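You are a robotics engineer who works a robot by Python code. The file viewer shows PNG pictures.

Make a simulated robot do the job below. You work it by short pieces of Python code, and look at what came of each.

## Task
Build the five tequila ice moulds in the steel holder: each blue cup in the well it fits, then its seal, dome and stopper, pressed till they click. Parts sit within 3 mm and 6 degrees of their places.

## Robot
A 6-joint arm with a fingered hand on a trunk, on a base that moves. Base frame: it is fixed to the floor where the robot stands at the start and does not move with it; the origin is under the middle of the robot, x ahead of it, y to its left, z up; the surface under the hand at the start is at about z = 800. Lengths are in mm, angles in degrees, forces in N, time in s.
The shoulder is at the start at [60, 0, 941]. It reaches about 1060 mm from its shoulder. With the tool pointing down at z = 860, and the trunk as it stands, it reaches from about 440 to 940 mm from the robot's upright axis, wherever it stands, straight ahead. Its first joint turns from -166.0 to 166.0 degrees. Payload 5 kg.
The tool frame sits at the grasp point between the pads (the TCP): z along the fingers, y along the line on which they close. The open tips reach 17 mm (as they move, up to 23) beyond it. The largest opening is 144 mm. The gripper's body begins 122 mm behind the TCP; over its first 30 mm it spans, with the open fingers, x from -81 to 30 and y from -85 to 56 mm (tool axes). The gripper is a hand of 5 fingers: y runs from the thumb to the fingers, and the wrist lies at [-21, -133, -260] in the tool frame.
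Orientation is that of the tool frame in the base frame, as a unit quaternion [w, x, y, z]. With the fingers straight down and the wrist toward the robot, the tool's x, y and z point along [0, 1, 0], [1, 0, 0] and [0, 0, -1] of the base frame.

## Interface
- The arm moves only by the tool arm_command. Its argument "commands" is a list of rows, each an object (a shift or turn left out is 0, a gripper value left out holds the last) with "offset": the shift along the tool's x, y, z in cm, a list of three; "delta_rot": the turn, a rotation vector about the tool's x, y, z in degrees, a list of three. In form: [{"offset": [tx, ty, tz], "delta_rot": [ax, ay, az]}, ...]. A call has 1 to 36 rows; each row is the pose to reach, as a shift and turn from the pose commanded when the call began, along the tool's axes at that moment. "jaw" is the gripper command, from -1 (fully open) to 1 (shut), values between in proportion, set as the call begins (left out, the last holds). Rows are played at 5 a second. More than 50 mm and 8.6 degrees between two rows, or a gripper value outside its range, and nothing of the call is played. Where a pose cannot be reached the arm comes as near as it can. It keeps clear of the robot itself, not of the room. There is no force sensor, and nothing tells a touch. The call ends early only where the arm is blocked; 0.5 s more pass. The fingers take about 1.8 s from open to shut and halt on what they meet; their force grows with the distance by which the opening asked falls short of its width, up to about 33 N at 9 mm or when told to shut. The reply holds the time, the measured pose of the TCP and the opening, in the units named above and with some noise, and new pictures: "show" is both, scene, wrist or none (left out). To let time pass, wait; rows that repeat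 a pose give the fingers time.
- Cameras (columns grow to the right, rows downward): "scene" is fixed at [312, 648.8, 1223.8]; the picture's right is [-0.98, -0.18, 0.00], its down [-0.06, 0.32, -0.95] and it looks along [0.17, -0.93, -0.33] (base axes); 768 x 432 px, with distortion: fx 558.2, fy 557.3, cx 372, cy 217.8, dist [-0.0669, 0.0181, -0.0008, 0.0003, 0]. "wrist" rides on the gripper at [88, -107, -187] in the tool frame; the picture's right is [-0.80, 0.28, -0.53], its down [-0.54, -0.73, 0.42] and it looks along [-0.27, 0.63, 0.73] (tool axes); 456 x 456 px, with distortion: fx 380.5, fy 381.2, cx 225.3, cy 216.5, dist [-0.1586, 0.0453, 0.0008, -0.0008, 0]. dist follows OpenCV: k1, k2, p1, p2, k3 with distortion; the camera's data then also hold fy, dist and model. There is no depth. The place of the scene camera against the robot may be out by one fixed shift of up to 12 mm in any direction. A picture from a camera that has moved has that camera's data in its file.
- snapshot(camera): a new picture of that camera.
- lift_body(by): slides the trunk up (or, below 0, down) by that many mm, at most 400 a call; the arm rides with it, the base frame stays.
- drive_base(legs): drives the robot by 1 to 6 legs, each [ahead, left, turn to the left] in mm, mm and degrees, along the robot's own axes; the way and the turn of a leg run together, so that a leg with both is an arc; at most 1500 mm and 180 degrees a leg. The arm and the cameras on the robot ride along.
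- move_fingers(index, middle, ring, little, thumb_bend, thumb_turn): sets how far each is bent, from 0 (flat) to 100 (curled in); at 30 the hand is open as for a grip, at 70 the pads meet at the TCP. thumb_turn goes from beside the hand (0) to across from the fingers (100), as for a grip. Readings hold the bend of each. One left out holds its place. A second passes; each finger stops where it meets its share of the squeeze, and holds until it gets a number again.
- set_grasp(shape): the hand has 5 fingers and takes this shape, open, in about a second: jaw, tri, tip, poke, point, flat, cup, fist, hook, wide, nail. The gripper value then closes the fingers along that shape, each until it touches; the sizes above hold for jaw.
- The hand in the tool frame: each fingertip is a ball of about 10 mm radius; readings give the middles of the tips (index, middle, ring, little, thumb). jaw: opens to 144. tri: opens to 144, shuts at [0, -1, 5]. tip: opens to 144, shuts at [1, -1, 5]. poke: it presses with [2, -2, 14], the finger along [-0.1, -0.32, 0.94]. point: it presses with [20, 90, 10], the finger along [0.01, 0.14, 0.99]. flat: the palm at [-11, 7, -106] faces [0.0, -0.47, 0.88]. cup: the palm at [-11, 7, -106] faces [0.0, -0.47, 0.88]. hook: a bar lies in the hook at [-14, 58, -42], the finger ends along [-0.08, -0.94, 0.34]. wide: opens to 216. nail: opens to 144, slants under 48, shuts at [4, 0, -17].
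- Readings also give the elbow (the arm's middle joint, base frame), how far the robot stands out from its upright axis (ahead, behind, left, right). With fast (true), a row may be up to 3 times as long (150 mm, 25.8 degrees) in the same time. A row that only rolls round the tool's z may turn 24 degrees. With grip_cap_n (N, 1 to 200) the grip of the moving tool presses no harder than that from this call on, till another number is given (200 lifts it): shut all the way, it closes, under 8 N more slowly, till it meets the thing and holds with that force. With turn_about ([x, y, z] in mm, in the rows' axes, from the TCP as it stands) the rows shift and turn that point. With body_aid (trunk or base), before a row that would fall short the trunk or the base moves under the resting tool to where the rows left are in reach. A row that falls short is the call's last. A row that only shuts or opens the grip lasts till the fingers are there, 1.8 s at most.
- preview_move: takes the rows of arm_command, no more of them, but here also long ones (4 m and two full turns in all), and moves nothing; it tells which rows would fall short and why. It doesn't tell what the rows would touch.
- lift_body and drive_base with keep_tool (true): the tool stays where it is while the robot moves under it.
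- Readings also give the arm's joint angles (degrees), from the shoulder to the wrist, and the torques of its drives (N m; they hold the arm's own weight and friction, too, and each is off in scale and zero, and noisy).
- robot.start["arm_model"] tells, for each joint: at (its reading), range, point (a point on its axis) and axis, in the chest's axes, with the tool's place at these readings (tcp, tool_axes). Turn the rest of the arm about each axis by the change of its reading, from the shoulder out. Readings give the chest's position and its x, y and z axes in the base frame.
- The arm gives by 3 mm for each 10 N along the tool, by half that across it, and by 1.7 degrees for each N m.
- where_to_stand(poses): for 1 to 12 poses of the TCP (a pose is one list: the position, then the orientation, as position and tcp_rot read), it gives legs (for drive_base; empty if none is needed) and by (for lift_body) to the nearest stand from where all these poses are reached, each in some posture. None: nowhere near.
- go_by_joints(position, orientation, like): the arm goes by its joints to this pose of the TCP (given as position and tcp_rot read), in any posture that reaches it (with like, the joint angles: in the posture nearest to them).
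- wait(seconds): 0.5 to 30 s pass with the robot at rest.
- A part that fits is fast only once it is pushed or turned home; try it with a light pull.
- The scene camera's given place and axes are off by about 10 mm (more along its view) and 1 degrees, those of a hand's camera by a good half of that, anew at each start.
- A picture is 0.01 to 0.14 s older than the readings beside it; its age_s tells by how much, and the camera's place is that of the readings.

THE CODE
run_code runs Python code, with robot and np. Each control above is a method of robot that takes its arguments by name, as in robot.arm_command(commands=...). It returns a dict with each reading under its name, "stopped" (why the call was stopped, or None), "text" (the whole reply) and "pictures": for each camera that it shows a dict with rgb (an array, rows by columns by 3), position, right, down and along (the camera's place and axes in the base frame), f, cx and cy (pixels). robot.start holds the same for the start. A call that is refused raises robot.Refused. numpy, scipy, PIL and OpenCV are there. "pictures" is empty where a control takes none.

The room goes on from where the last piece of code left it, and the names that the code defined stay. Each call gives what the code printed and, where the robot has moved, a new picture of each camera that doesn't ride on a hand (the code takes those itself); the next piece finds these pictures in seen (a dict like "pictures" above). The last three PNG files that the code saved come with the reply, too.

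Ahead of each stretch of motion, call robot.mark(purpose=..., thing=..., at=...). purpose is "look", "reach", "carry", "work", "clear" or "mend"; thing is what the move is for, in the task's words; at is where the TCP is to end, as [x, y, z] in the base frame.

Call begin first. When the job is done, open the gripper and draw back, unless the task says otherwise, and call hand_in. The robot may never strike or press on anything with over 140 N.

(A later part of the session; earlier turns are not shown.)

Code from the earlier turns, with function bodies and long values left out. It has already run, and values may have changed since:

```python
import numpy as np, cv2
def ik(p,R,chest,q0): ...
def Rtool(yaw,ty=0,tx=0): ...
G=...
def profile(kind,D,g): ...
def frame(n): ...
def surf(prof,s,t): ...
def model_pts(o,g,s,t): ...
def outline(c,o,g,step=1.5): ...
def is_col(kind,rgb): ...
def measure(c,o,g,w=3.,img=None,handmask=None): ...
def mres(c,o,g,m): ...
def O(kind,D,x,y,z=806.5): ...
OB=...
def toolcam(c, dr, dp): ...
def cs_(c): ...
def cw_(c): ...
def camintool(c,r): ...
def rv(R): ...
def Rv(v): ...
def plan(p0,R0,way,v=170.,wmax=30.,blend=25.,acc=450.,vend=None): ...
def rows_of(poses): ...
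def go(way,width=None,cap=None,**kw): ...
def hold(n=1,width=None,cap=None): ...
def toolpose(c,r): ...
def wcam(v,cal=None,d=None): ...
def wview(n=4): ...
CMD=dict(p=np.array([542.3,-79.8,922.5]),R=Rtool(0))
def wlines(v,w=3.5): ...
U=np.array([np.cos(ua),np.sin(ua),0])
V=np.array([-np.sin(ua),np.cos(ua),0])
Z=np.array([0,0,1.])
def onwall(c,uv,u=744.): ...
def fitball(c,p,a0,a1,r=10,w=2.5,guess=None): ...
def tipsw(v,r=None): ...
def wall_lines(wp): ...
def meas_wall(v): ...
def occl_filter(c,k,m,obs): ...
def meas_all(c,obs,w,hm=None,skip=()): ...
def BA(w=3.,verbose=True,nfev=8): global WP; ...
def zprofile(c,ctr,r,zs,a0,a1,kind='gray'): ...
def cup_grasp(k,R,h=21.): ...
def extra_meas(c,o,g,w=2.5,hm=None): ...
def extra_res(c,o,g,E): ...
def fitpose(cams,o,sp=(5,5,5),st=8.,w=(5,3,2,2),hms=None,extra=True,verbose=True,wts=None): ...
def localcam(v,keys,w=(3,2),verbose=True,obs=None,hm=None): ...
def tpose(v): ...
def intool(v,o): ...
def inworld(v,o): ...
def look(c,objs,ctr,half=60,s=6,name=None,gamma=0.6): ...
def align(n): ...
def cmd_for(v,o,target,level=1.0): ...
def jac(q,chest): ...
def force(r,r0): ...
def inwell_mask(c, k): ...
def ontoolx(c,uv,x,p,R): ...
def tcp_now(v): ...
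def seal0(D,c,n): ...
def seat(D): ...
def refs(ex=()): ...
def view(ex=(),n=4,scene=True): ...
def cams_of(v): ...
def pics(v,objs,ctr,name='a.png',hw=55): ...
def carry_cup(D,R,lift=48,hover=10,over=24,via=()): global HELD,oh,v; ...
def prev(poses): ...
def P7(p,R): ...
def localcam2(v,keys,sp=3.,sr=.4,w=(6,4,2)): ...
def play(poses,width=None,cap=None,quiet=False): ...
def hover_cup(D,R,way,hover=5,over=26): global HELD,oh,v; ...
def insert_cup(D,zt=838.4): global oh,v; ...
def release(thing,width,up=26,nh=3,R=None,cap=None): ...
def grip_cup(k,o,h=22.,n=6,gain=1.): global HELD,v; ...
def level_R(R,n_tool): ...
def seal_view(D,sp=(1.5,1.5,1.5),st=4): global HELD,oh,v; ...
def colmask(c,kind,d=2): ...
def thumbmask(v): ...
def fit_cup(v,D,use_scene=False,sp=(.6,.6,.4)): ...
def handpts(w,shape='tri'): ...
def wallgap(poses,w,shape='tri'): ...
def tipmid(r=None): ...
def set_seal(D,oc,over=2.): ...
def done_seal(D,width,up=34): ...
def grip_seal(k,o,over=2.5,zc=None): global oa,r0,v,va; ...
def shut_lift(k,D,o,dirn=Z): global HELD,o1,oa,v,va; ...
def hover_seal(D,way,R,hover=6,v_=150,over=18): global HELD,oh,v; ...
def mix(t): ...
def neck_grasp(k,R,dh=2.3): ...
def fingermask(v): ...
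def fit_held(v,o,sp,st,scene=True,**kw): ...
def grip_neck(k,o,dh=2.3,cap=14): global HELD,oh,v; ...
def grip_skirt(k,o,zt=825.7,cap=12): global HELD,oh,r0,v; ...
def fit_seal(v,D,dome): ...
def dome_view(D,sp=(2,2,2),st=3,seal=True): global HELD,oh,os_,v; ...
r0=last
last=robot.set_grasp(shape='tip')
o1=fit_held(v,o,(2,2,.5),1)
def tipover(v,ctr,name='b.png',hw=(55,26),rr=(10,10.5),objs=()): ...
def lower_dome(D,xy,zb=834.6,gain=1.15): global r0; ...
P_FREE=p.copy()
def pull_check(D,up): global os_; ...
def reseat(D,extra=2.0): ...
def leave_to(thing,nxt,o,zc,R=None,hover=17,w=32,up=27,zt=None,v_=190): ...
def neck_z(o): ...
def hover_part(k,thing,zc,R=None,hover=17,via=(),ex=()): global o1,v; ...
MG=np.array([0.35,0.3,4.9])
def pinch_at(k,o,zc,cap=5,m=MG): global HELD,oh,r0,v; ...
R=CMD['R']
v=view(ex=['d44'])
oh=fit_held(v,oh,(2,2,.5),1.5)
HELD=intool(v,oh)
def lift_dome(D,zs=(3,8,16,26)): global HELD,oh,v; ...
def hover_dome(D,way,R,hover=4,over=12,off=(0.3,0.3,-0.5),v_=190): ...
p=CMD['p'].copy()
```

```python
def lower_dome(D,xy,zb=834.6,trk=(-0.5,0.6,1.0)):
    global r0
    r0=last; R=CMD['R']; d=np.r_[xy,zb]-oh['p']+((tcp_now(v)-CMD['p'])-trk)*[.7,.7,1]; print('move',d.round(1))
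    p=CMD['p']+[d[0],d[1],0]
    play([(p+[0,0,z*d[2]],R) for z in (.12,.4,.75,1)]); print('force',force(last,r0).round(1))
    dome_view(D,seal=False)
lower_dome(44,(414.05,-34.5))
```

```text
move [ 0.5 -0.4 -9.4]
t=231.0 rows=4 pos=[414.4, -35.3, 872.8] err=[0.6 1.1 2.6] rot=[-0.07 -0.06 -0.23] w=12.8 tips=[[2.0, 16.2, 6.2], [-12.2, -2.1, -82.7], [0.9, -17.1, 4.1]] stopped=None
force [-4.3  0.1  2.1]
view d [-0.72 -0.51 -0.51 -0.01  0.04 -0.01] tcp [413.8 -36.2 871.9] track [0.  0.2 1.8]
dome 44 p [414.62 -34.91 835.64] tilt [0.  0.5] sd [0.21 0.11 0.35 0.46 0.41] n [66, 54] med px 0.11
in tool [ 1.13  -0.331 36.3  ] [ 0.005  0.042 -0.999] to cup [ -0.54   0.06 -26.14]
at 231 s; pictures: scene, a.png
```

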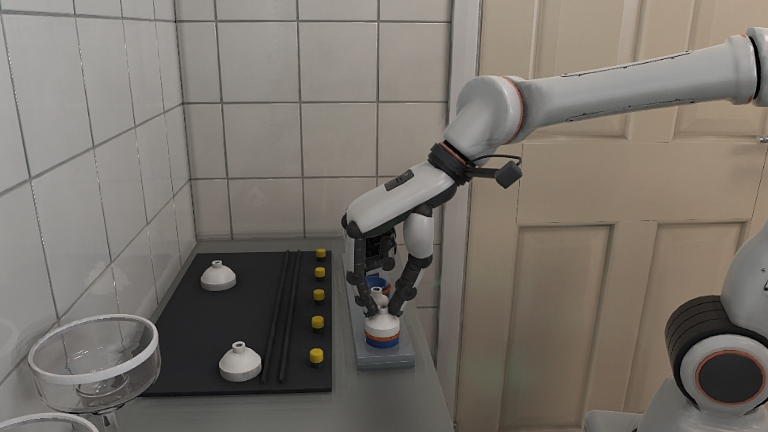

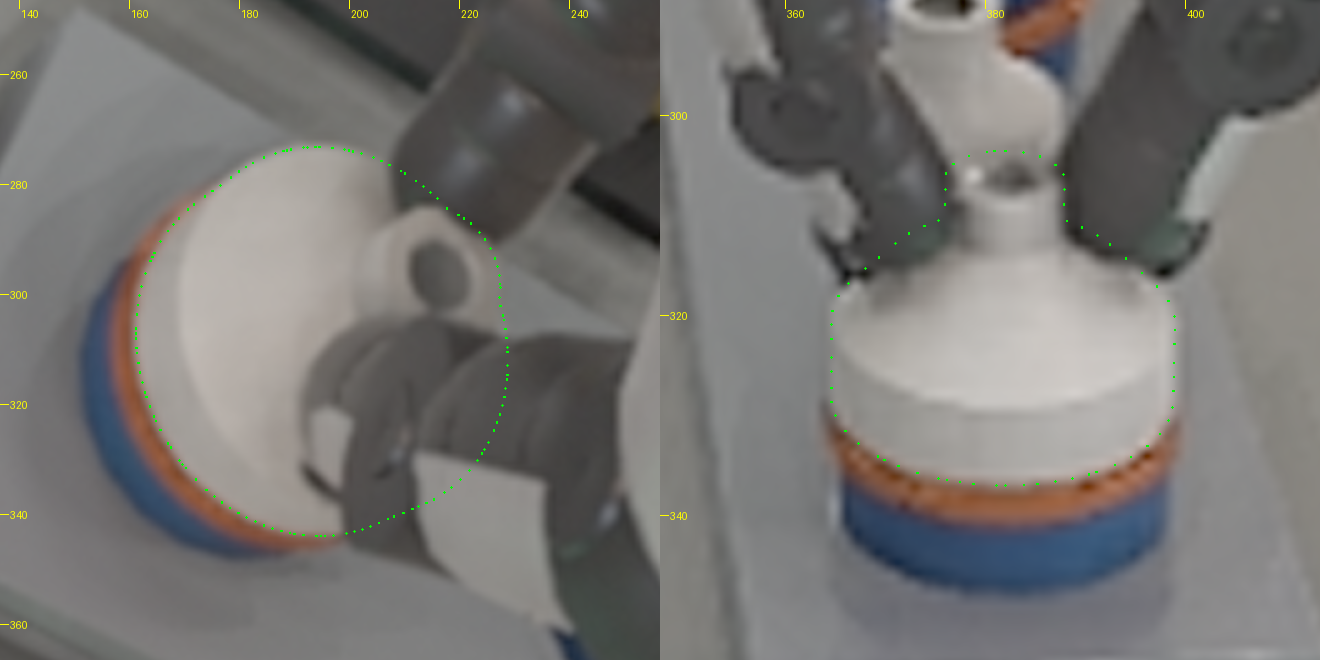

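```python
def press_dome(D,xy,depth=11.0):
    global P_FREE
    p=CMD['p'].copy(); R=CMD['R']; d=(np.array(xy)-oh['p'][:2])*0.6; dz=oh['p'][2]-833.9+depth
    robot.mark(purpose='work',thing=f'dome ({D} mm): press till it clicks',at=(tcp_now(v)-[0,0,3]).round().tolist())
    P_FREE=p-[0,0,oh['p'][2]-833.9]+[0,0,(tcp_now(v)-p)[2]]
    play([(p+[d[0],d[1],-z*dz],R) for z in (.15,.45,.78,1)],width=0,cap=10); print('force',force(last,r0).round(1))
    dome_view(D,seal=False)
press_dome(44,(414.05,-34.5))
```

```text
t=232.3 rows=4 pos=[413.2, -34.0, 870.0] err=[-0.2  2.2 12.6] rot=[-0.1  -0.47 -0.3 ] w=11.4 tips=[[0.7, 14.7, 5.8], [-11.8, -4.1, -80.4], [0.3, -17.0, 4.1]] stopped=None
force [-5.2 -2.7 26.1]
view d [ 0.08 -1.3  -0.27 -0.02  0.02 -0.03] tcp [413.4 -35.5 869.4] track [-0.   0.7 12. ]
dome 44 p [414.35 -34.63 834.03] tilt [0.9 0.4] sd [0.22 0.11 0.33 0.42 0.42] n [64, 52] med px 0.14
in tool [ 0.732 -0.529 35.357] [-0.003  0.063 -0.998] to cup [ -0.27  -0.22 -24.53]
at 232 s; pictures: scene, a.png
```

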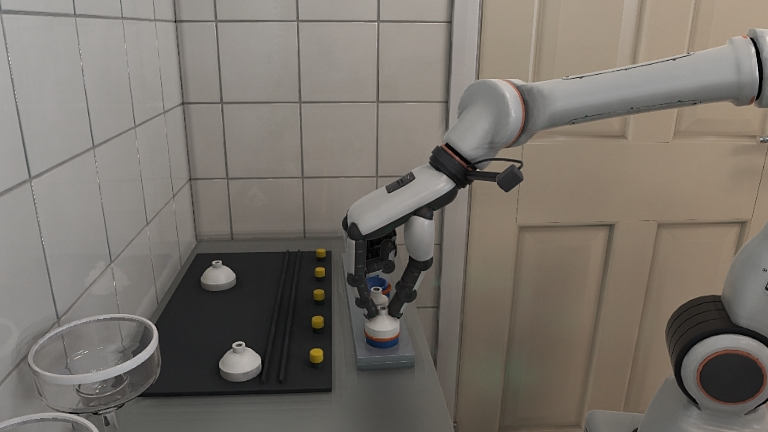

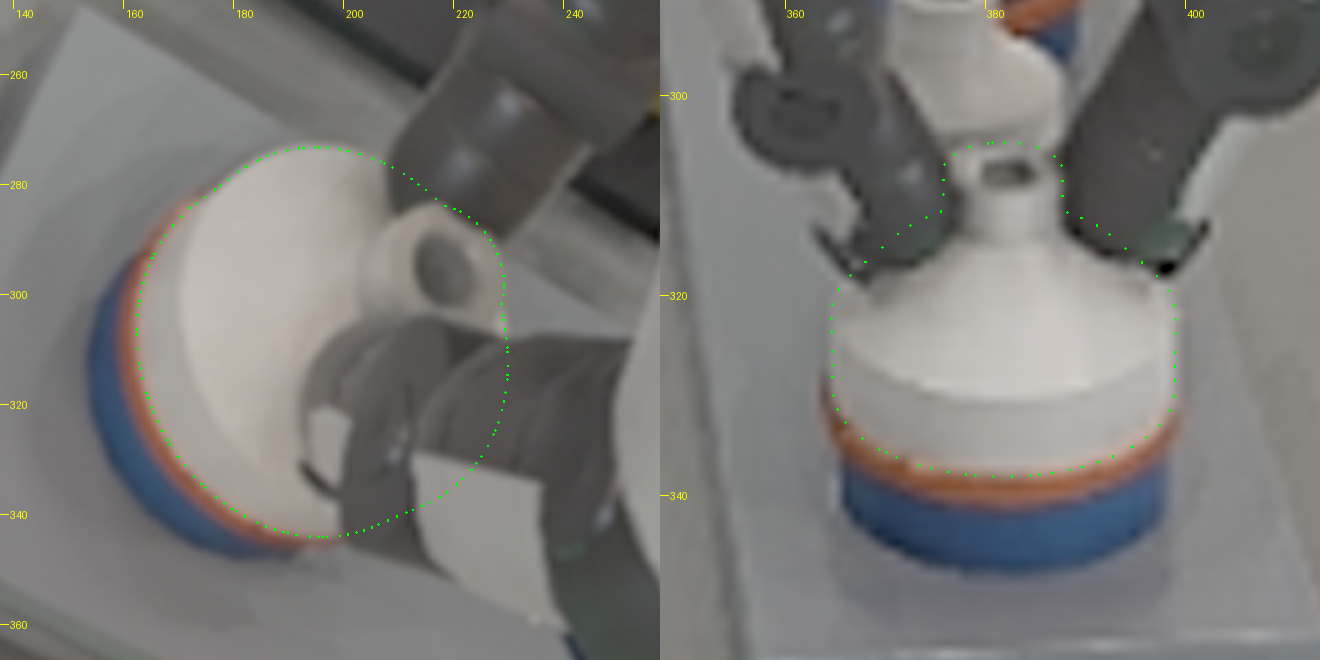

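```python
def pull_check(D,lift=4.5):
    p=CMD['p'].copy(); R=CMD['R']; up=P_FREE[2]+lift-p[2]
    robot.mark(purpose='work',thing=f'dome ({D} mm): light pull to check the click',at=(tcp_now(v)+[0,0,4]).round().tolist())
    play([(p+[0,0,z*up],R) for z in (.4,.72,.9,1)],width=0,cap=6); print('force',force(last,r0).round(1))
    dome_view(D,sp=(2,2,3),seal=False)
    s=fitpose(cams_of(v),dict(OB['s%d'%D],p=oh['p']-[0,0,4],n=Z.copy()),sp=(1,1,3),st=1,hms=[colmask(c,'dome',1) if False else None for n,c in cams_of(v)]) if False else None
pull_check(44)
```

```text
t=233.6 rows=4 pos=[411.2, -36.9, 876.1] err=[-2.2 -0.7  1.4] rot=[-0.07 -0.06 -0.39] w=8.5 tips=[[0.7, 14.7, 5.8], [-11.9, -2.8, -81.5], [0.3, -17.0, 4.1]] stopped=None
force [-4.  -0.6  1.5]
view d [ 0.31  0.76  0.08  0.02 -0.01  0.09] tcp [411.9 -35.9 876. ] track [-1.6  0.3  1.3]
dome 44 p [412.97 -34.98 838.53] tilt [-0.4  0.1] sd [0.21 0.11 0.35 0.48 0.49] n [63, 56] med px 0.13
in tool [ 0.607 -0.233 37.471] [ 0.002  0.034 -0.999] to cup [  1.11   0.13 -29.03]
at 234 s; pictures: scene, a.png
```

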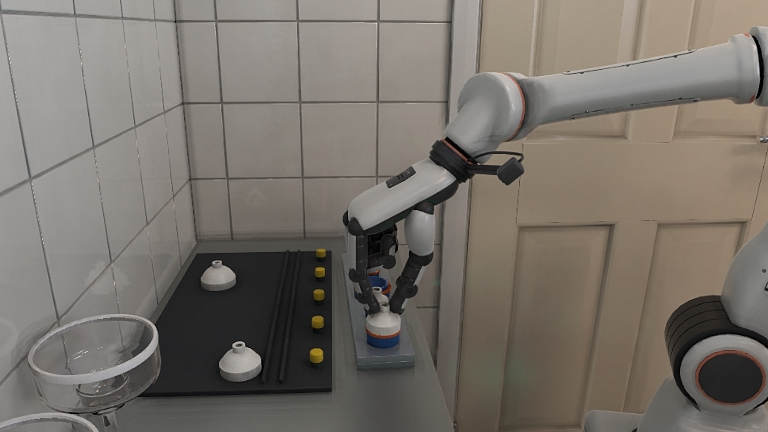

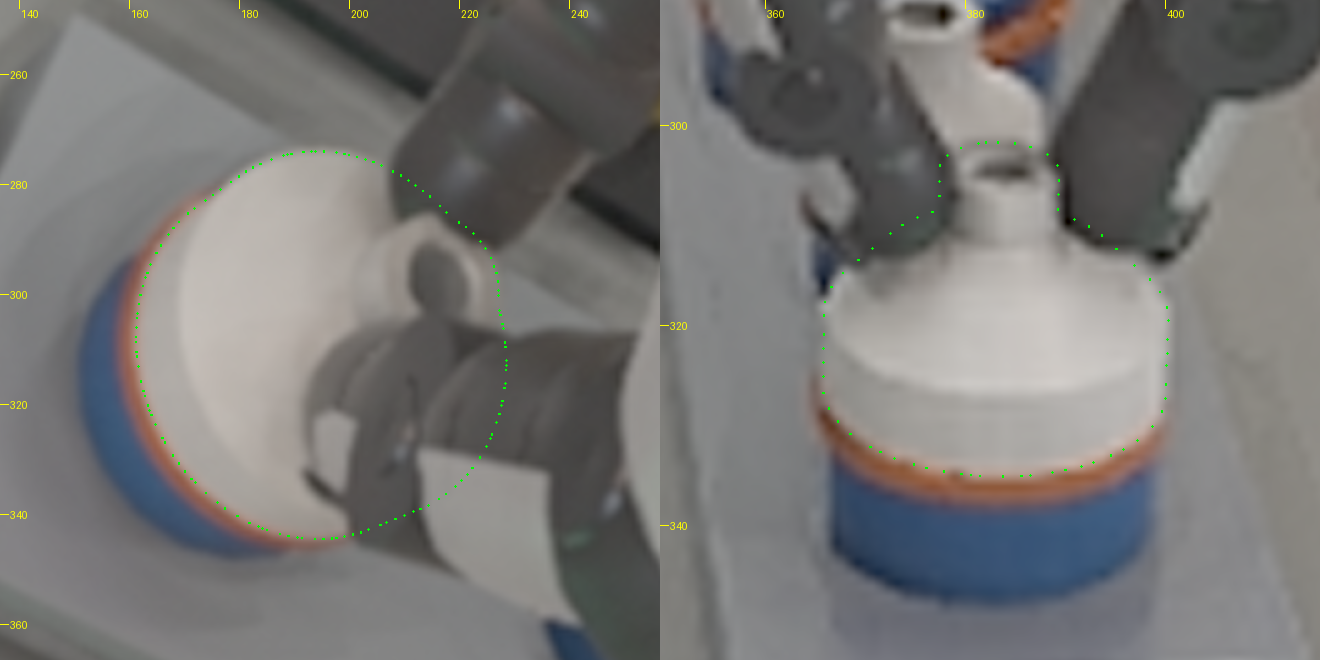

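```python
reseat(44)
release('dome (44 mm)',32,up=29,nh=2)
hover_part('d50','dome (50 mm)',neck_z(OB['d50'])+2)
```

```text
t=234.6 rows=3 pos=[411.8, -35.7, 871.1] err=[-1.6  0.5  3. ] rot=[-0.23 -0.08 -0.23] w=11.0 tips=[[0.9, 16.0, 6.2], [-12.4, -3.6, -82.8], [0.3, -15.4, 4.2]] stopped=None
force [0.1 0.3 3.9]
view d [ 0.73  0.11  0.24  0.08 -0.01 -0.02] tcp [412.5 -35.8 871.4] track [-1.   0.4  3.3]
dome 44 p [414.35 -35.35 834.54] tilt [-0.3  0.8] sd [0.21 0.11 0.33 0.47 0.46] n [68, 55] med px 0.13
in tool [ 0.014  0.426 36.872] [ 0.013  0.039 -0.999] to cup [ -0.27   0.5  -25.04]
t=236.7 rows=5 pos=[410.2, -34.2, 899.0] err=[-3.2  2.   1.9] rot=[-0.07 -0.06 -0.3 ] w=31.9 tips=[[1.9, 27.0, 5.7], [-12.0, -6.7, -67.4], [-0.4, -26.8, 4.0]] stopped=None
wall (109.9, 7, 1)
t=239.5 rows=8 pos=[583.3, 53.2, 864.9] err=[-0.9 -0.8  1.6] rot=[ 0.14 -0.02 -0.22] w=31.8 tips=[[0.5, 26.0, 5.7], [-11.7, -4.7, -66.7], [-0.4, -26.8, 4.0]] stopped=None
view d [-0.5  -0.02 -0.43  0.05  0.03 -0.15] tcp [583.2  52.8 864.3] track [-1.  -1.3  1. ]
dome 50 p [583.87  54.28 807.14] tilt [-0.1  0.4] sd [0.17 0.09 0.25 0.25 0.31] n [90, 73] med px 0.09
[ 1.015 -0.949 57.164] [ 0.05 -0.4   4.85]
at 239 s; pictures: scene, a.png
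```

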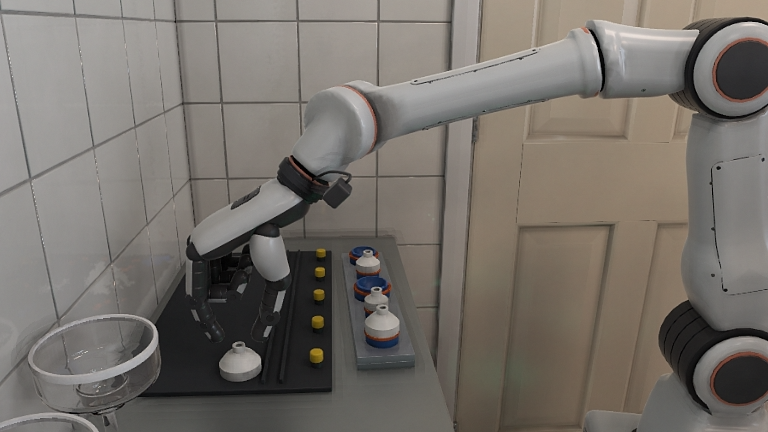

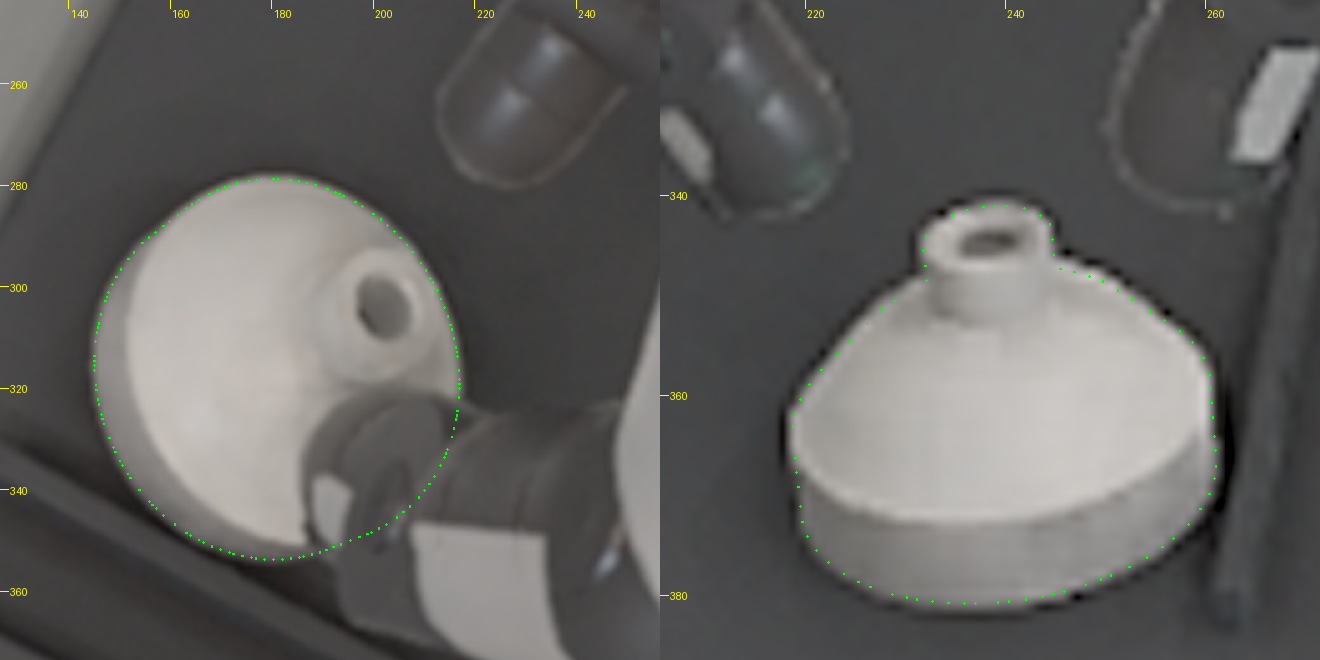

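```python
pinch_at('d50',o1,807.3+25+G['dome_h']-1.9,cap=6,m=np.array([0.6,0.6,4.9]))
print('dh',4.9-(HELD['p'][2]-25-G['dome_h']))
tipover(v,oh['p']+[0,0,30],hw=(50,26),rr=(10,11))
```

```text
move [  0.1   0.7 -17.8]
t=240.6 rows=4 pos=[583.2, 53.9, 845.7] err=[-1.1 -0.9  0.2] rot=[ 0.28  0.16 -0.13] w=31.8 tips=[[0.5, 26.0, 5.7], [-11.7, -4.7, -66.7], [-0.4, -26.8, 4.0]] stopped=None
[ 0.  -0.1  1.3]
view d [-0.6  -0.32  0.29 -0.06 -0.03 -0.21] tcp [582.7  53.7 846. ] track [-1.6 -1.   0.5]
dome 50 p [584.02  54.02 807.09] tilt [0.  0.3] sd [0.22 0.09 0.3  0.24 0.26] n [94] med px 0.07
left [ 0.7 -0.5  0.6]
t=242.3 rows=2 pos=[584.6, 55.3, 847.3] err=[-0.2  0.9  1.4] rot=[ 0.19  0.23 -0.13] w=11.4 tips=[[1.0, 14.0, 5.9], [-11.9, -4.6, -77.1], [0.4, -19.5, 3.5]] stopped=None
[1.  1.2 2.2]
view d [-0.91 -0.79  0.1  -0.02  0.   -0.2 ] tcp [583.4  54.1 847. ] track [-1.4 -0.4  1.1]
dome 50 p [582.88  54.35 807.14] tilt [-0.1  0.4] sd [0.19 0.09 0.26 0.32 0.34] n [70, 67] med px 0.09
[ 0.219 -1.686 39.845] [ 0.012  0.033 -0.999]
dh 1.3011458648232725
tips world [[596.8  58.8 841.6]
 [564.6  49.4 842.9]]
at 242 s; pictures: scene, b.png
```

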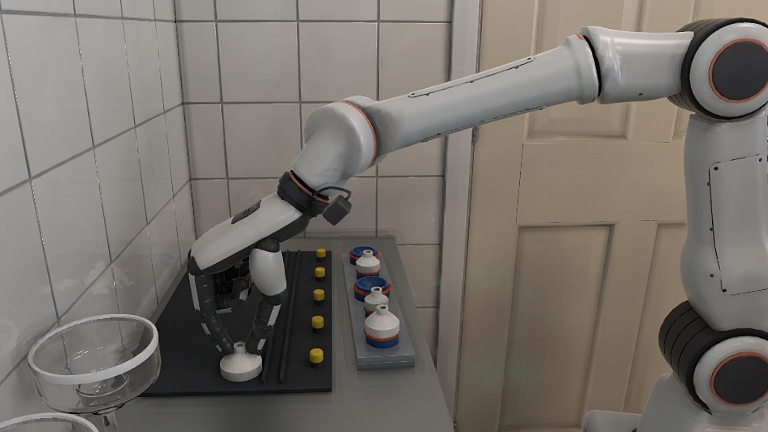

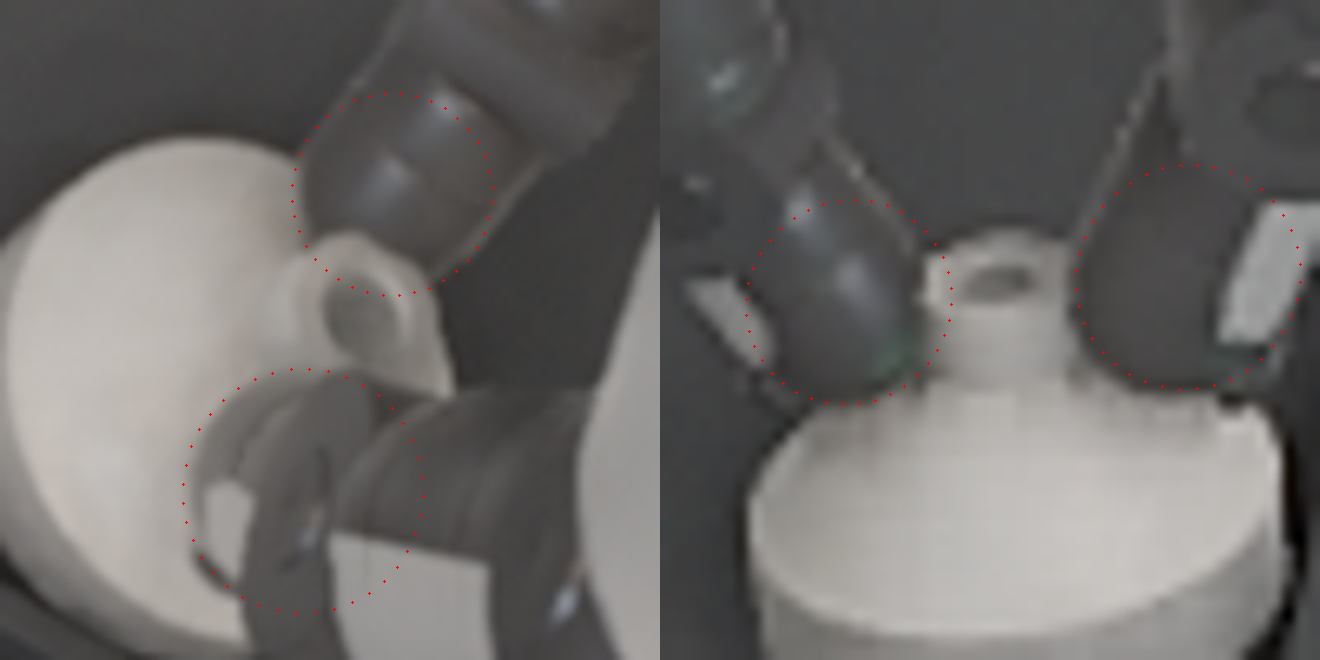

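```python
lift_dome(50,(2,7,14))
```

```text
t=243.4 rows=3 pos=[583.2, 54.8, 859.4] err=[-1.6  0.4 -0.5] rot=[ 0.12  0.14 -0.22] w=9.8 tips=[[1.0, 14.0, 5.9], [-11.7, -2.4, -81.8], [0.4, -19.5, 3.5]] stopped=None
view d [ 0.02 -0.32  0.65 -0.09 -0.05 -0.15] tcp [583.3  54.  860.3] track [-1.5 -0.4  0.4]
dome 50 p [581.86  53.82 820.68] tilt [0.3 0.9] sd [0.18 0.09 0.29 0.31 0.31] n [88, 70] med px 0.12
[ 0.083 -2.809 39.593] [ 0.015  0.042 -0.999] dh 1.6
at 243 s; pictures: scene, a.png
```

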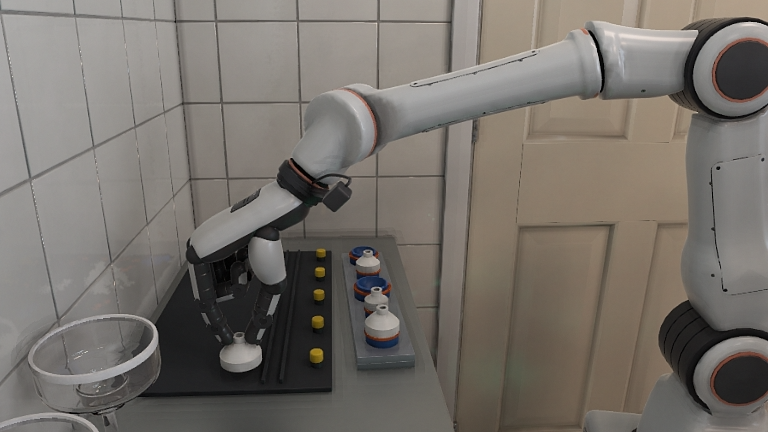

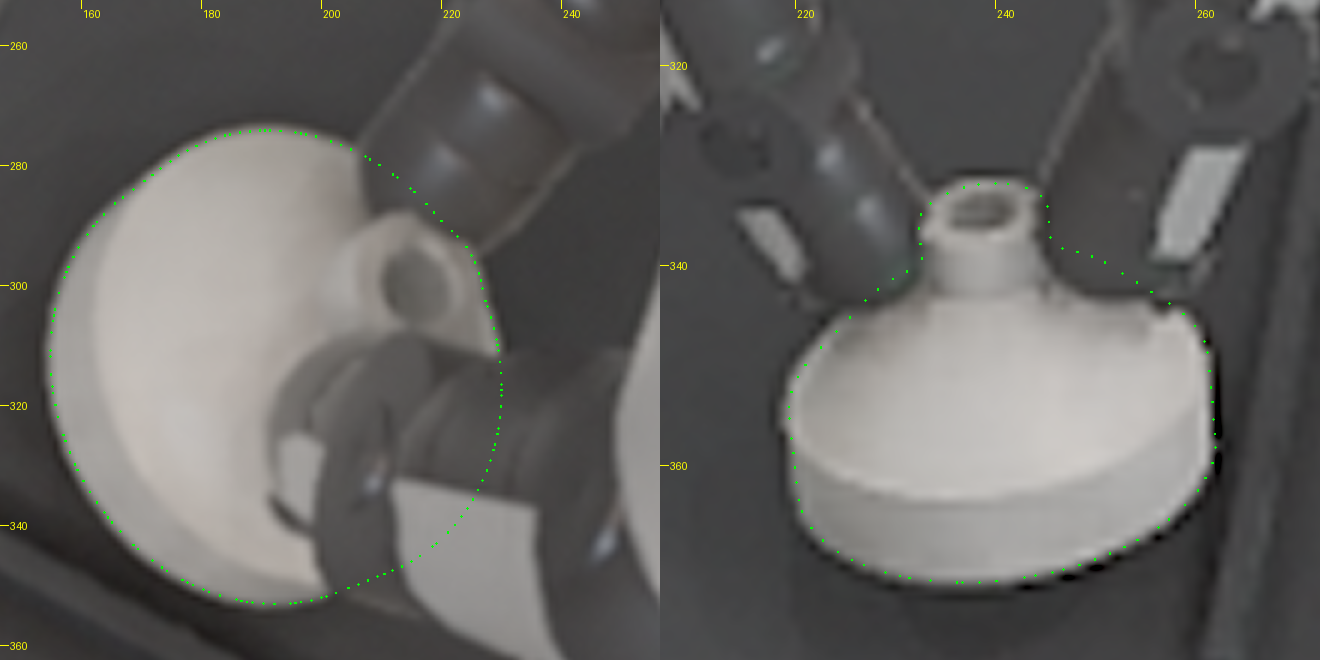

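```python
p=CMD['p'].copy(); R=CMD['R']
via=OB['c50']['p']+48*U+22*V; via[2]=898
hover_dome(50,[(p+[0,-25,30],R),(via,R)],R,v_=230,off=(0.6,-0.3,-0.5))
```

```text
t=246.8 rows=12 pos=[492.7, -299.6, 885.2] err=[-1.5  0.3  2.9] rot=[ 0.07  0.19 -0.11] w=9.8 tips=[[1.0, 14.0, 5.9], [-12.5, -3.3, -83.3], [0.4, -19.5, 3.5]] stopped=None
view d [ 0.02 -0.74 -0.02 -0.01  0.03 -0.12] tcp [ 492.6 -300.7  885.1] track [-1.6 -0.8  2.8]
dome 50 p [ 491.39 -300.03  845.09] tilt [ 0.2 -0.1] sd [0.21 0.09 0.35 0.34 0.32] n [88, 52] med px 0.11
in tool [ 0.284 -2.55  39.905] [ 0.015  0.042 -0.999] to cup [  0.98   0.76 -35.59]
seal 50 p [ 491.63 -299.35  830.18] tilt [-0.  0.] sd [0.13 0.13 0.18 0.29 0.29] n [40, 55] med px 0.16
at 247 s; pictures: scene, a.png
```

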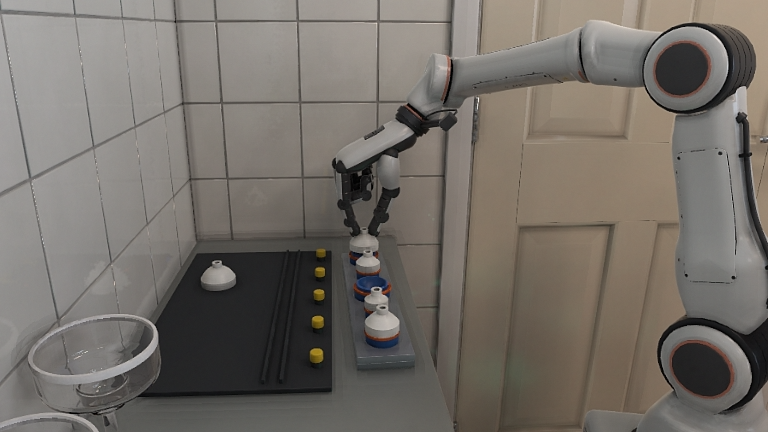

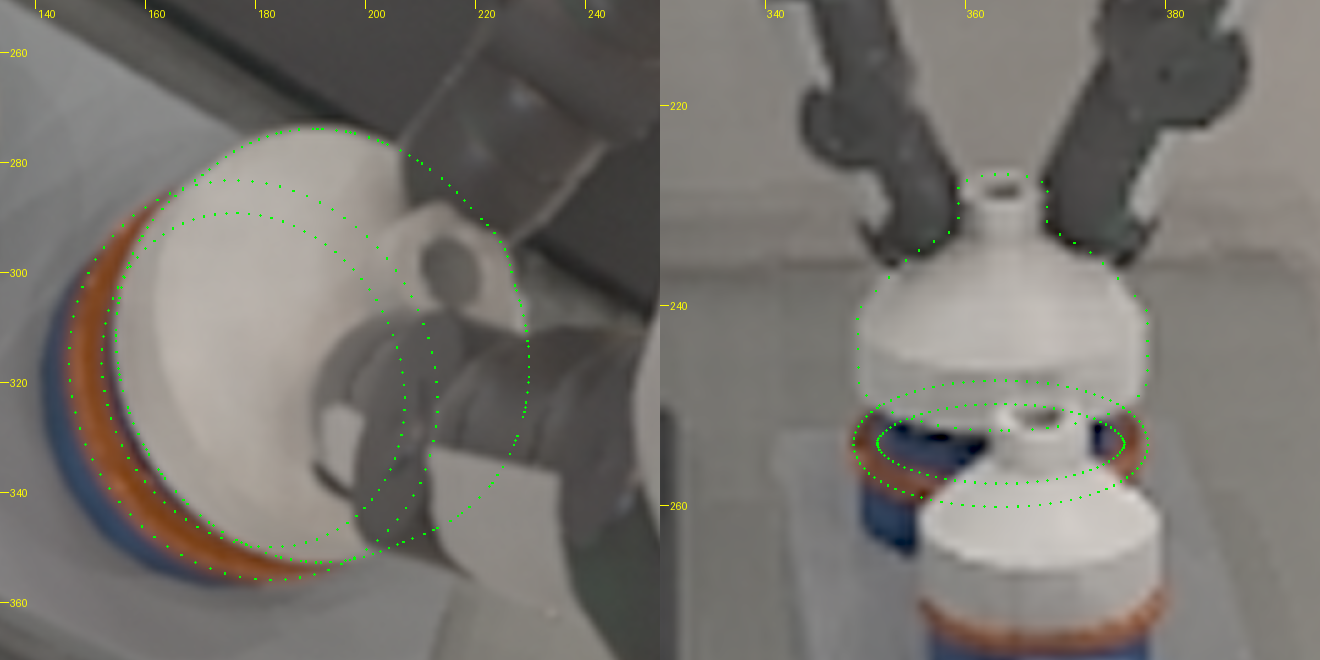

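```python
lower_dome(50,(491.9,-299.4),trk=(-1.4,-0.4,1.4))
```

```text
move [ 0.3  0.4 -9.1]
t=247.9 rows=4 pos=[493.0, -298.5, 875.2] err=[-1.6  1.1  2. ] rot=[ 0.09  0.03 -0.21] w=9.8 tips=[[1.0, 14.0, 5.9], [-12.5, -3.3, -83.3], [0.4, -19.5, 3.5]] stopped=None
force [3.4 0.  1.3]
view d [ 0.16 -0.09  0.34  0.02  0.04 -0.07] tcp [ 493.1 -298.7  875.3] track [-1.5  0.9  2.1]
dome 50 p [ 492.38 -298.52  834.93] tilt [-0.2  0.6] sd [0.23 0.1  0.37 0.35 0.35] n [83, 42] med px 0.15
in tool [-0.39 -2.26 40.32] [ 0.029  0.039 -0.999] to cup [ -0.01  -0.75 -25.43]
at 248 s; pictures: scene, a.png
```

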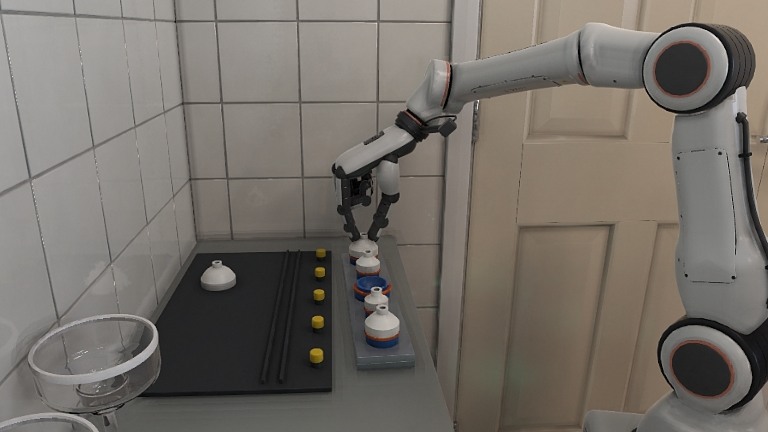

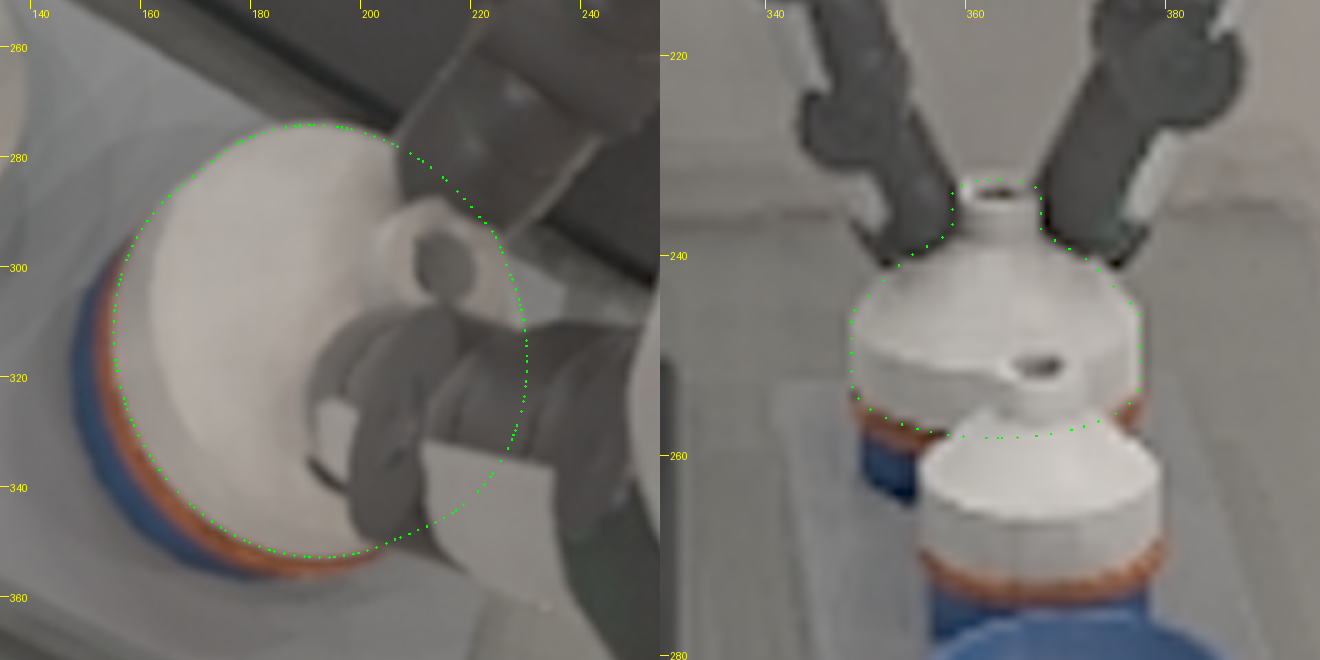

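```python
press_dome(50,(492.1,-299.3),depth=12.5)
import shutil; shutil.copy('a.png','b.png')
pull_check(50,lift=4.0)
```

```text
t=249.2 rows=4 pos=[492.1, -299.6, 872.0] err=[-2.3  0.4 12.4] rot=[-0.09 -0.4  -0.38] w=12.7 tips=[[2.0, 13.7, 5.8], [-13.3, -4.7, -78.3], [1.1, -18.4, 4.2]] stopped=None
force [-1.1  1.7 26.1]
view d [ 0.27  0.07  0.25  0.03  0.05 -0.07] tcp [ 492.5 -299.7  872.5] track [-1.9  0.3 12.9]
dome 50 p [ 492.14 -299.04  833.82] tilt [-0.   0.2] sd [0.27 0.11 0.4  0.33 0.34] n [54, 40] med px 0.16
in tool [ 0.214 -1.982 38.685] [ 0.017  0.048 -0.999] to cup [  0.24  -0.23 -24.32]
t=250.5 rows=4 pos=[491.9, -299.5, 878.3] err=[-2.5  0.5  0. ] rot=[ 0.    0.1  -0.21] w=10.2 tips=[[2.4, 12.9, 6.1], [-12.1, -4.3, -82.4], [0.0, -19.5, 4.2]] stopped=None
force [ 1.6  0.5 -0.2]
view d [ 0.58 -0.79  0.16 -0.    0.03 -0.11] tcp [ 492.6 -300.3  878.6] track [-1.8 -0.3  0.4]
dome 50 p [ 491.6  -300.2   838.17] tilt [-0.   0.1] sd [0.24 0.1  0.39 0.39 0.37] n [68, 45] med px 0.16
in tool [-0.292 -2.569 40.415] [ 0.019  0.04  -0.999] to cup [  0.77   0.93 -28.67]
at 250 s; pictures: scene, b.png, a.png
```

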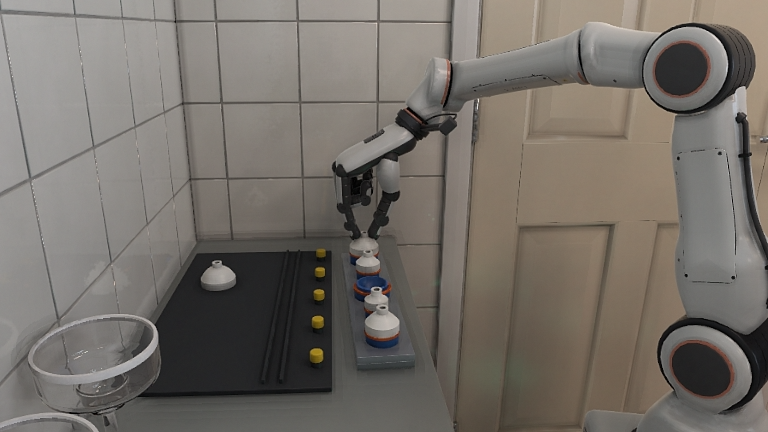

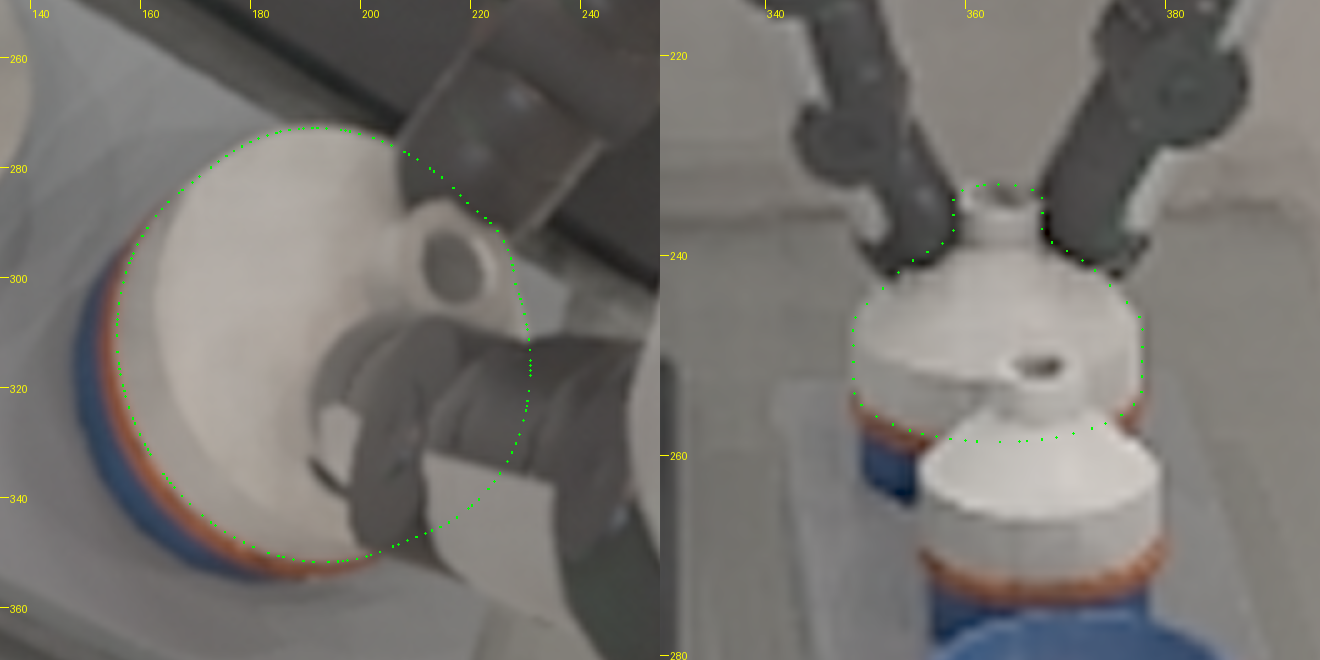

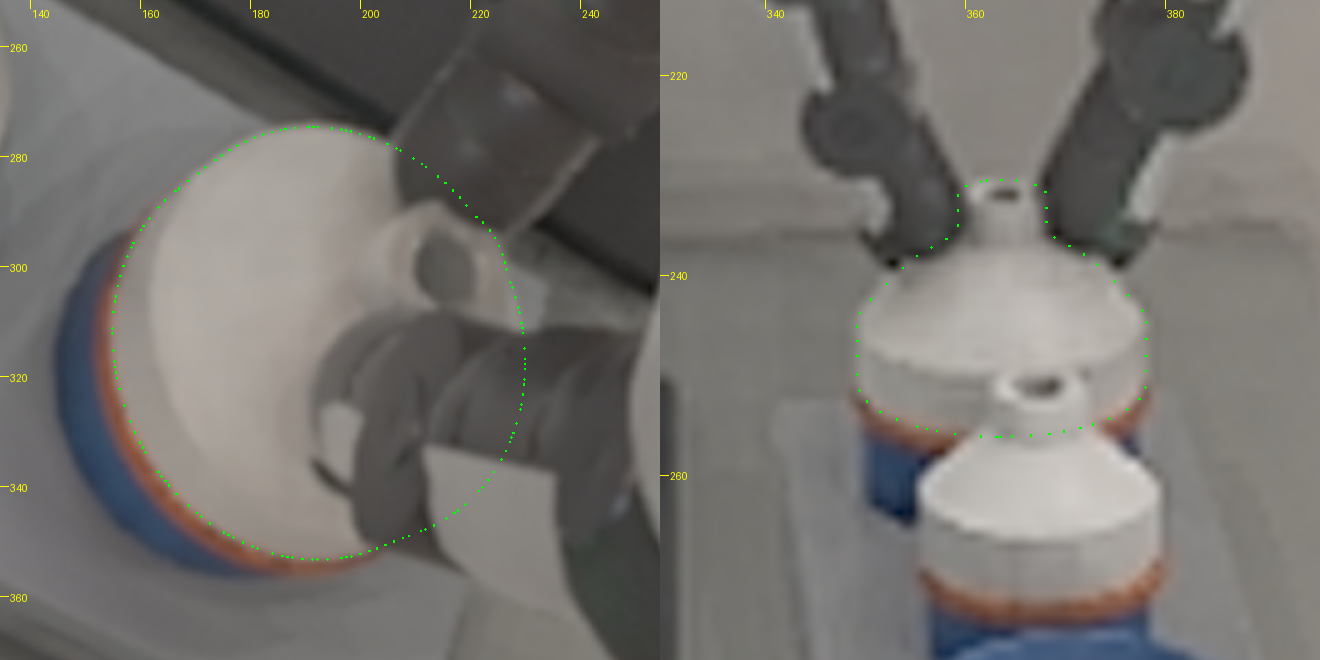

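```python
reseat(50,extra=2.5)
release('dome (50 mm)',32,up=29,nh=2)
hover_part('d56','dome (56 mm)',neck_z(OB['d56'])+2.3)
```

```text
t=251.4 rows=3 pos=[492.8, -299.7, 875.2] err=[-1.6  0.3  3.7] rot=[-0.06  0.01 -0.28] w=10.1 tips=[[2.4, 12.9, 6.1], [-12.4, -2.6, -82.9], [0.0, -19.5, 4.2]] stopped=None
force [ 1.5 -1.   5.2]
view d [ 0.14 -0.63 -0.26 -0.01  0.09 -0.1 ] tcp [ 493.  -300.5  874.6] track [-1.4 -0.5  3.1]
dome 50 p [ 491.99 -300.29  834.25] tilt [0.1 0.3] sd [0.24 0.12 0.39 0.36 0.35] n [64, 41] med px 0.18
in tool [-0.15  -2.514 40.255] [ 0.019  0.043 -0.999] to cup [  0.38   1.02 -24.75]
t=253.5 rows=5 pos=[491.3, -299.2, 901.4] err=[-3.1  0.8  0.9] rot=[ 0.07  0.19 -0.28] w=32.4 tips=[[0.0, 26.6, 5.9], [-11.6, -5.4, -66.8], [-0.3, -27.2, 4.5]] stopped=None
wall (34.2, 9, 1)
t=256.0 rows=10 pos=[720.2, -182.2, 867.3] err=[-2.3 -0.3  0.7] rot=[-0.09  0.43  0.03] w=32.4 tips=[[0.0, 26.6, 5.9], [-11.6, -5.4, -66.8], [-0.3, -27.2, 4.5]] stopped=None
view d [0. 0. 0. 0. 0. 0.] tcp [ 720.5 -182.4  867.3] track [-2.  -0.4  0.8]
dome 56 p [ 723.6  -181.04  807.83] tilt [-0.5  0.5] sd [0.16 0.08 0.26 0.26 0.28] n [118, 61] med px 0.14
[ 0.364  1.658 59.558] [-0.15 -0.3   5.2 ]
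at 256 s; pictures: scene, a.png
```

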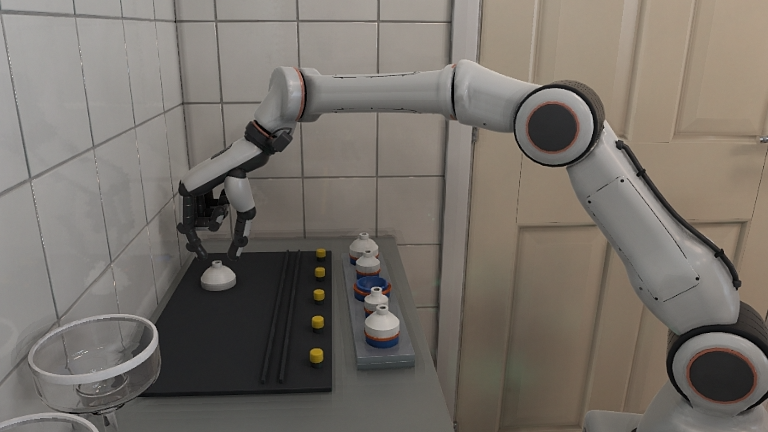

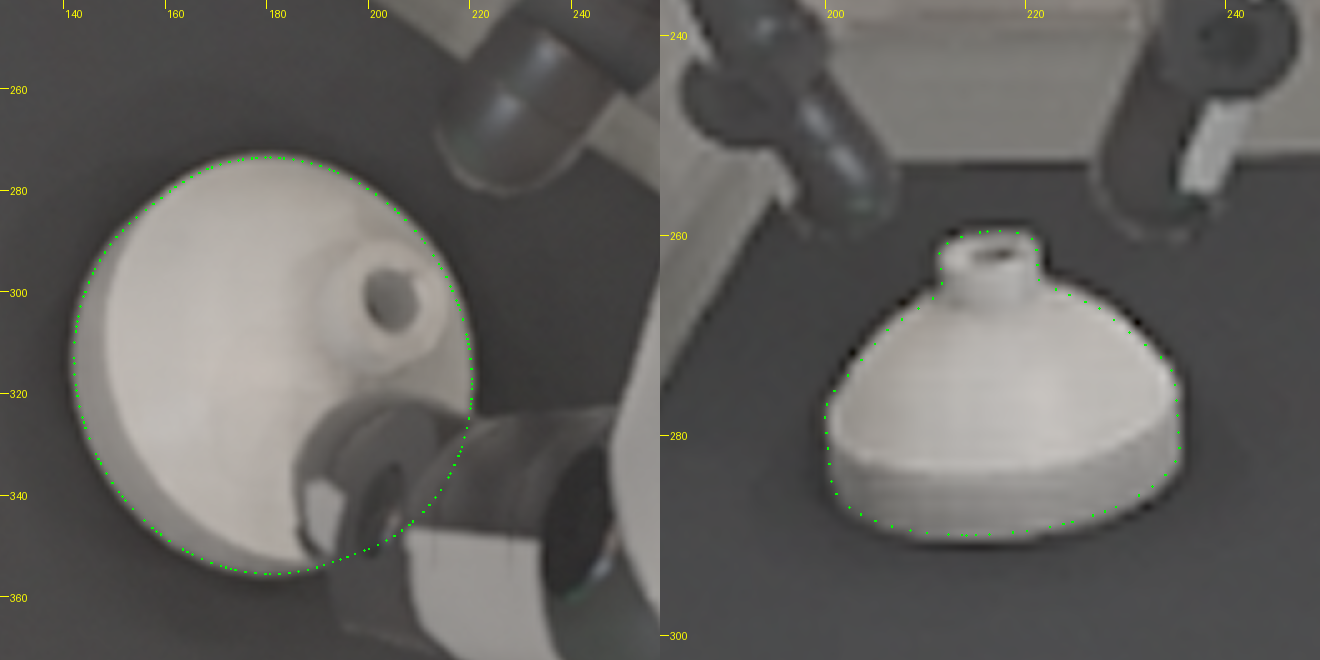

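```python
def pinch_at2(k,o,zc,cap=6,m=MG):
    """as pinch_at, but with the part itself as the reference of the view"""
    global v,HELD,oh,r0
    R=CMD['R']; r0=last; v=view(scene=False)
    tg=np.r_[o['p'][:2],zc]-R@m; d=tg-tcp_now(v); print('move',d.round(1))
    p=CMD['p']+[d[0],d[1],0]
    play([(p+[0,0,z*d[2]],R) for z in (.2,.6,.9,1)]); print(force(last,r0).round(1))
    v=view(); e=tg-tcp_now(v); print('left',e.round(1)); return e
e=pinch_at2('d56',OB['d56'],807.4+28+G['dome_h']-1.6,m=np.array([0.5,-0.3,4.9]))
tipover(v,OB['d56']['p']+[0,0,33],hw=(50,24),rr=(10,11))
```

```text
view d [-1.15 -0.35 -0.93 -0.    0.04  0.  ] tcp [ 719.4 -182.7  866.4] track [-3.1 -0.8 -0.2]
move [  2.9   1.  -16.4]
t=257.2 rows=4 pos=[724.1, -179.8, 849.6] err=[-1.3  1.1 -0.5] rot=[-0.06  0.27  0.03] w=32.4 tips=[[0.0, 26.6, 5.9], [-11.6, -5.4, -66.8], [-0.3, -27.2, 4.5]] stopped=None
[ 1.  -0.6 -0.3]
view d [-0.72 -0.34 -0.77  0.    0.02  0.  ] tcp [ 723.5 -181.   849. ] track [-1.9 -0.  -1.1]
left [-1.3 -0.8  0.9]
tips world [[ 749.3 -173.8  843.9]
 [ 697.5 -188.5  843.7]]
at 257 s; pictures: scene, b.png
```

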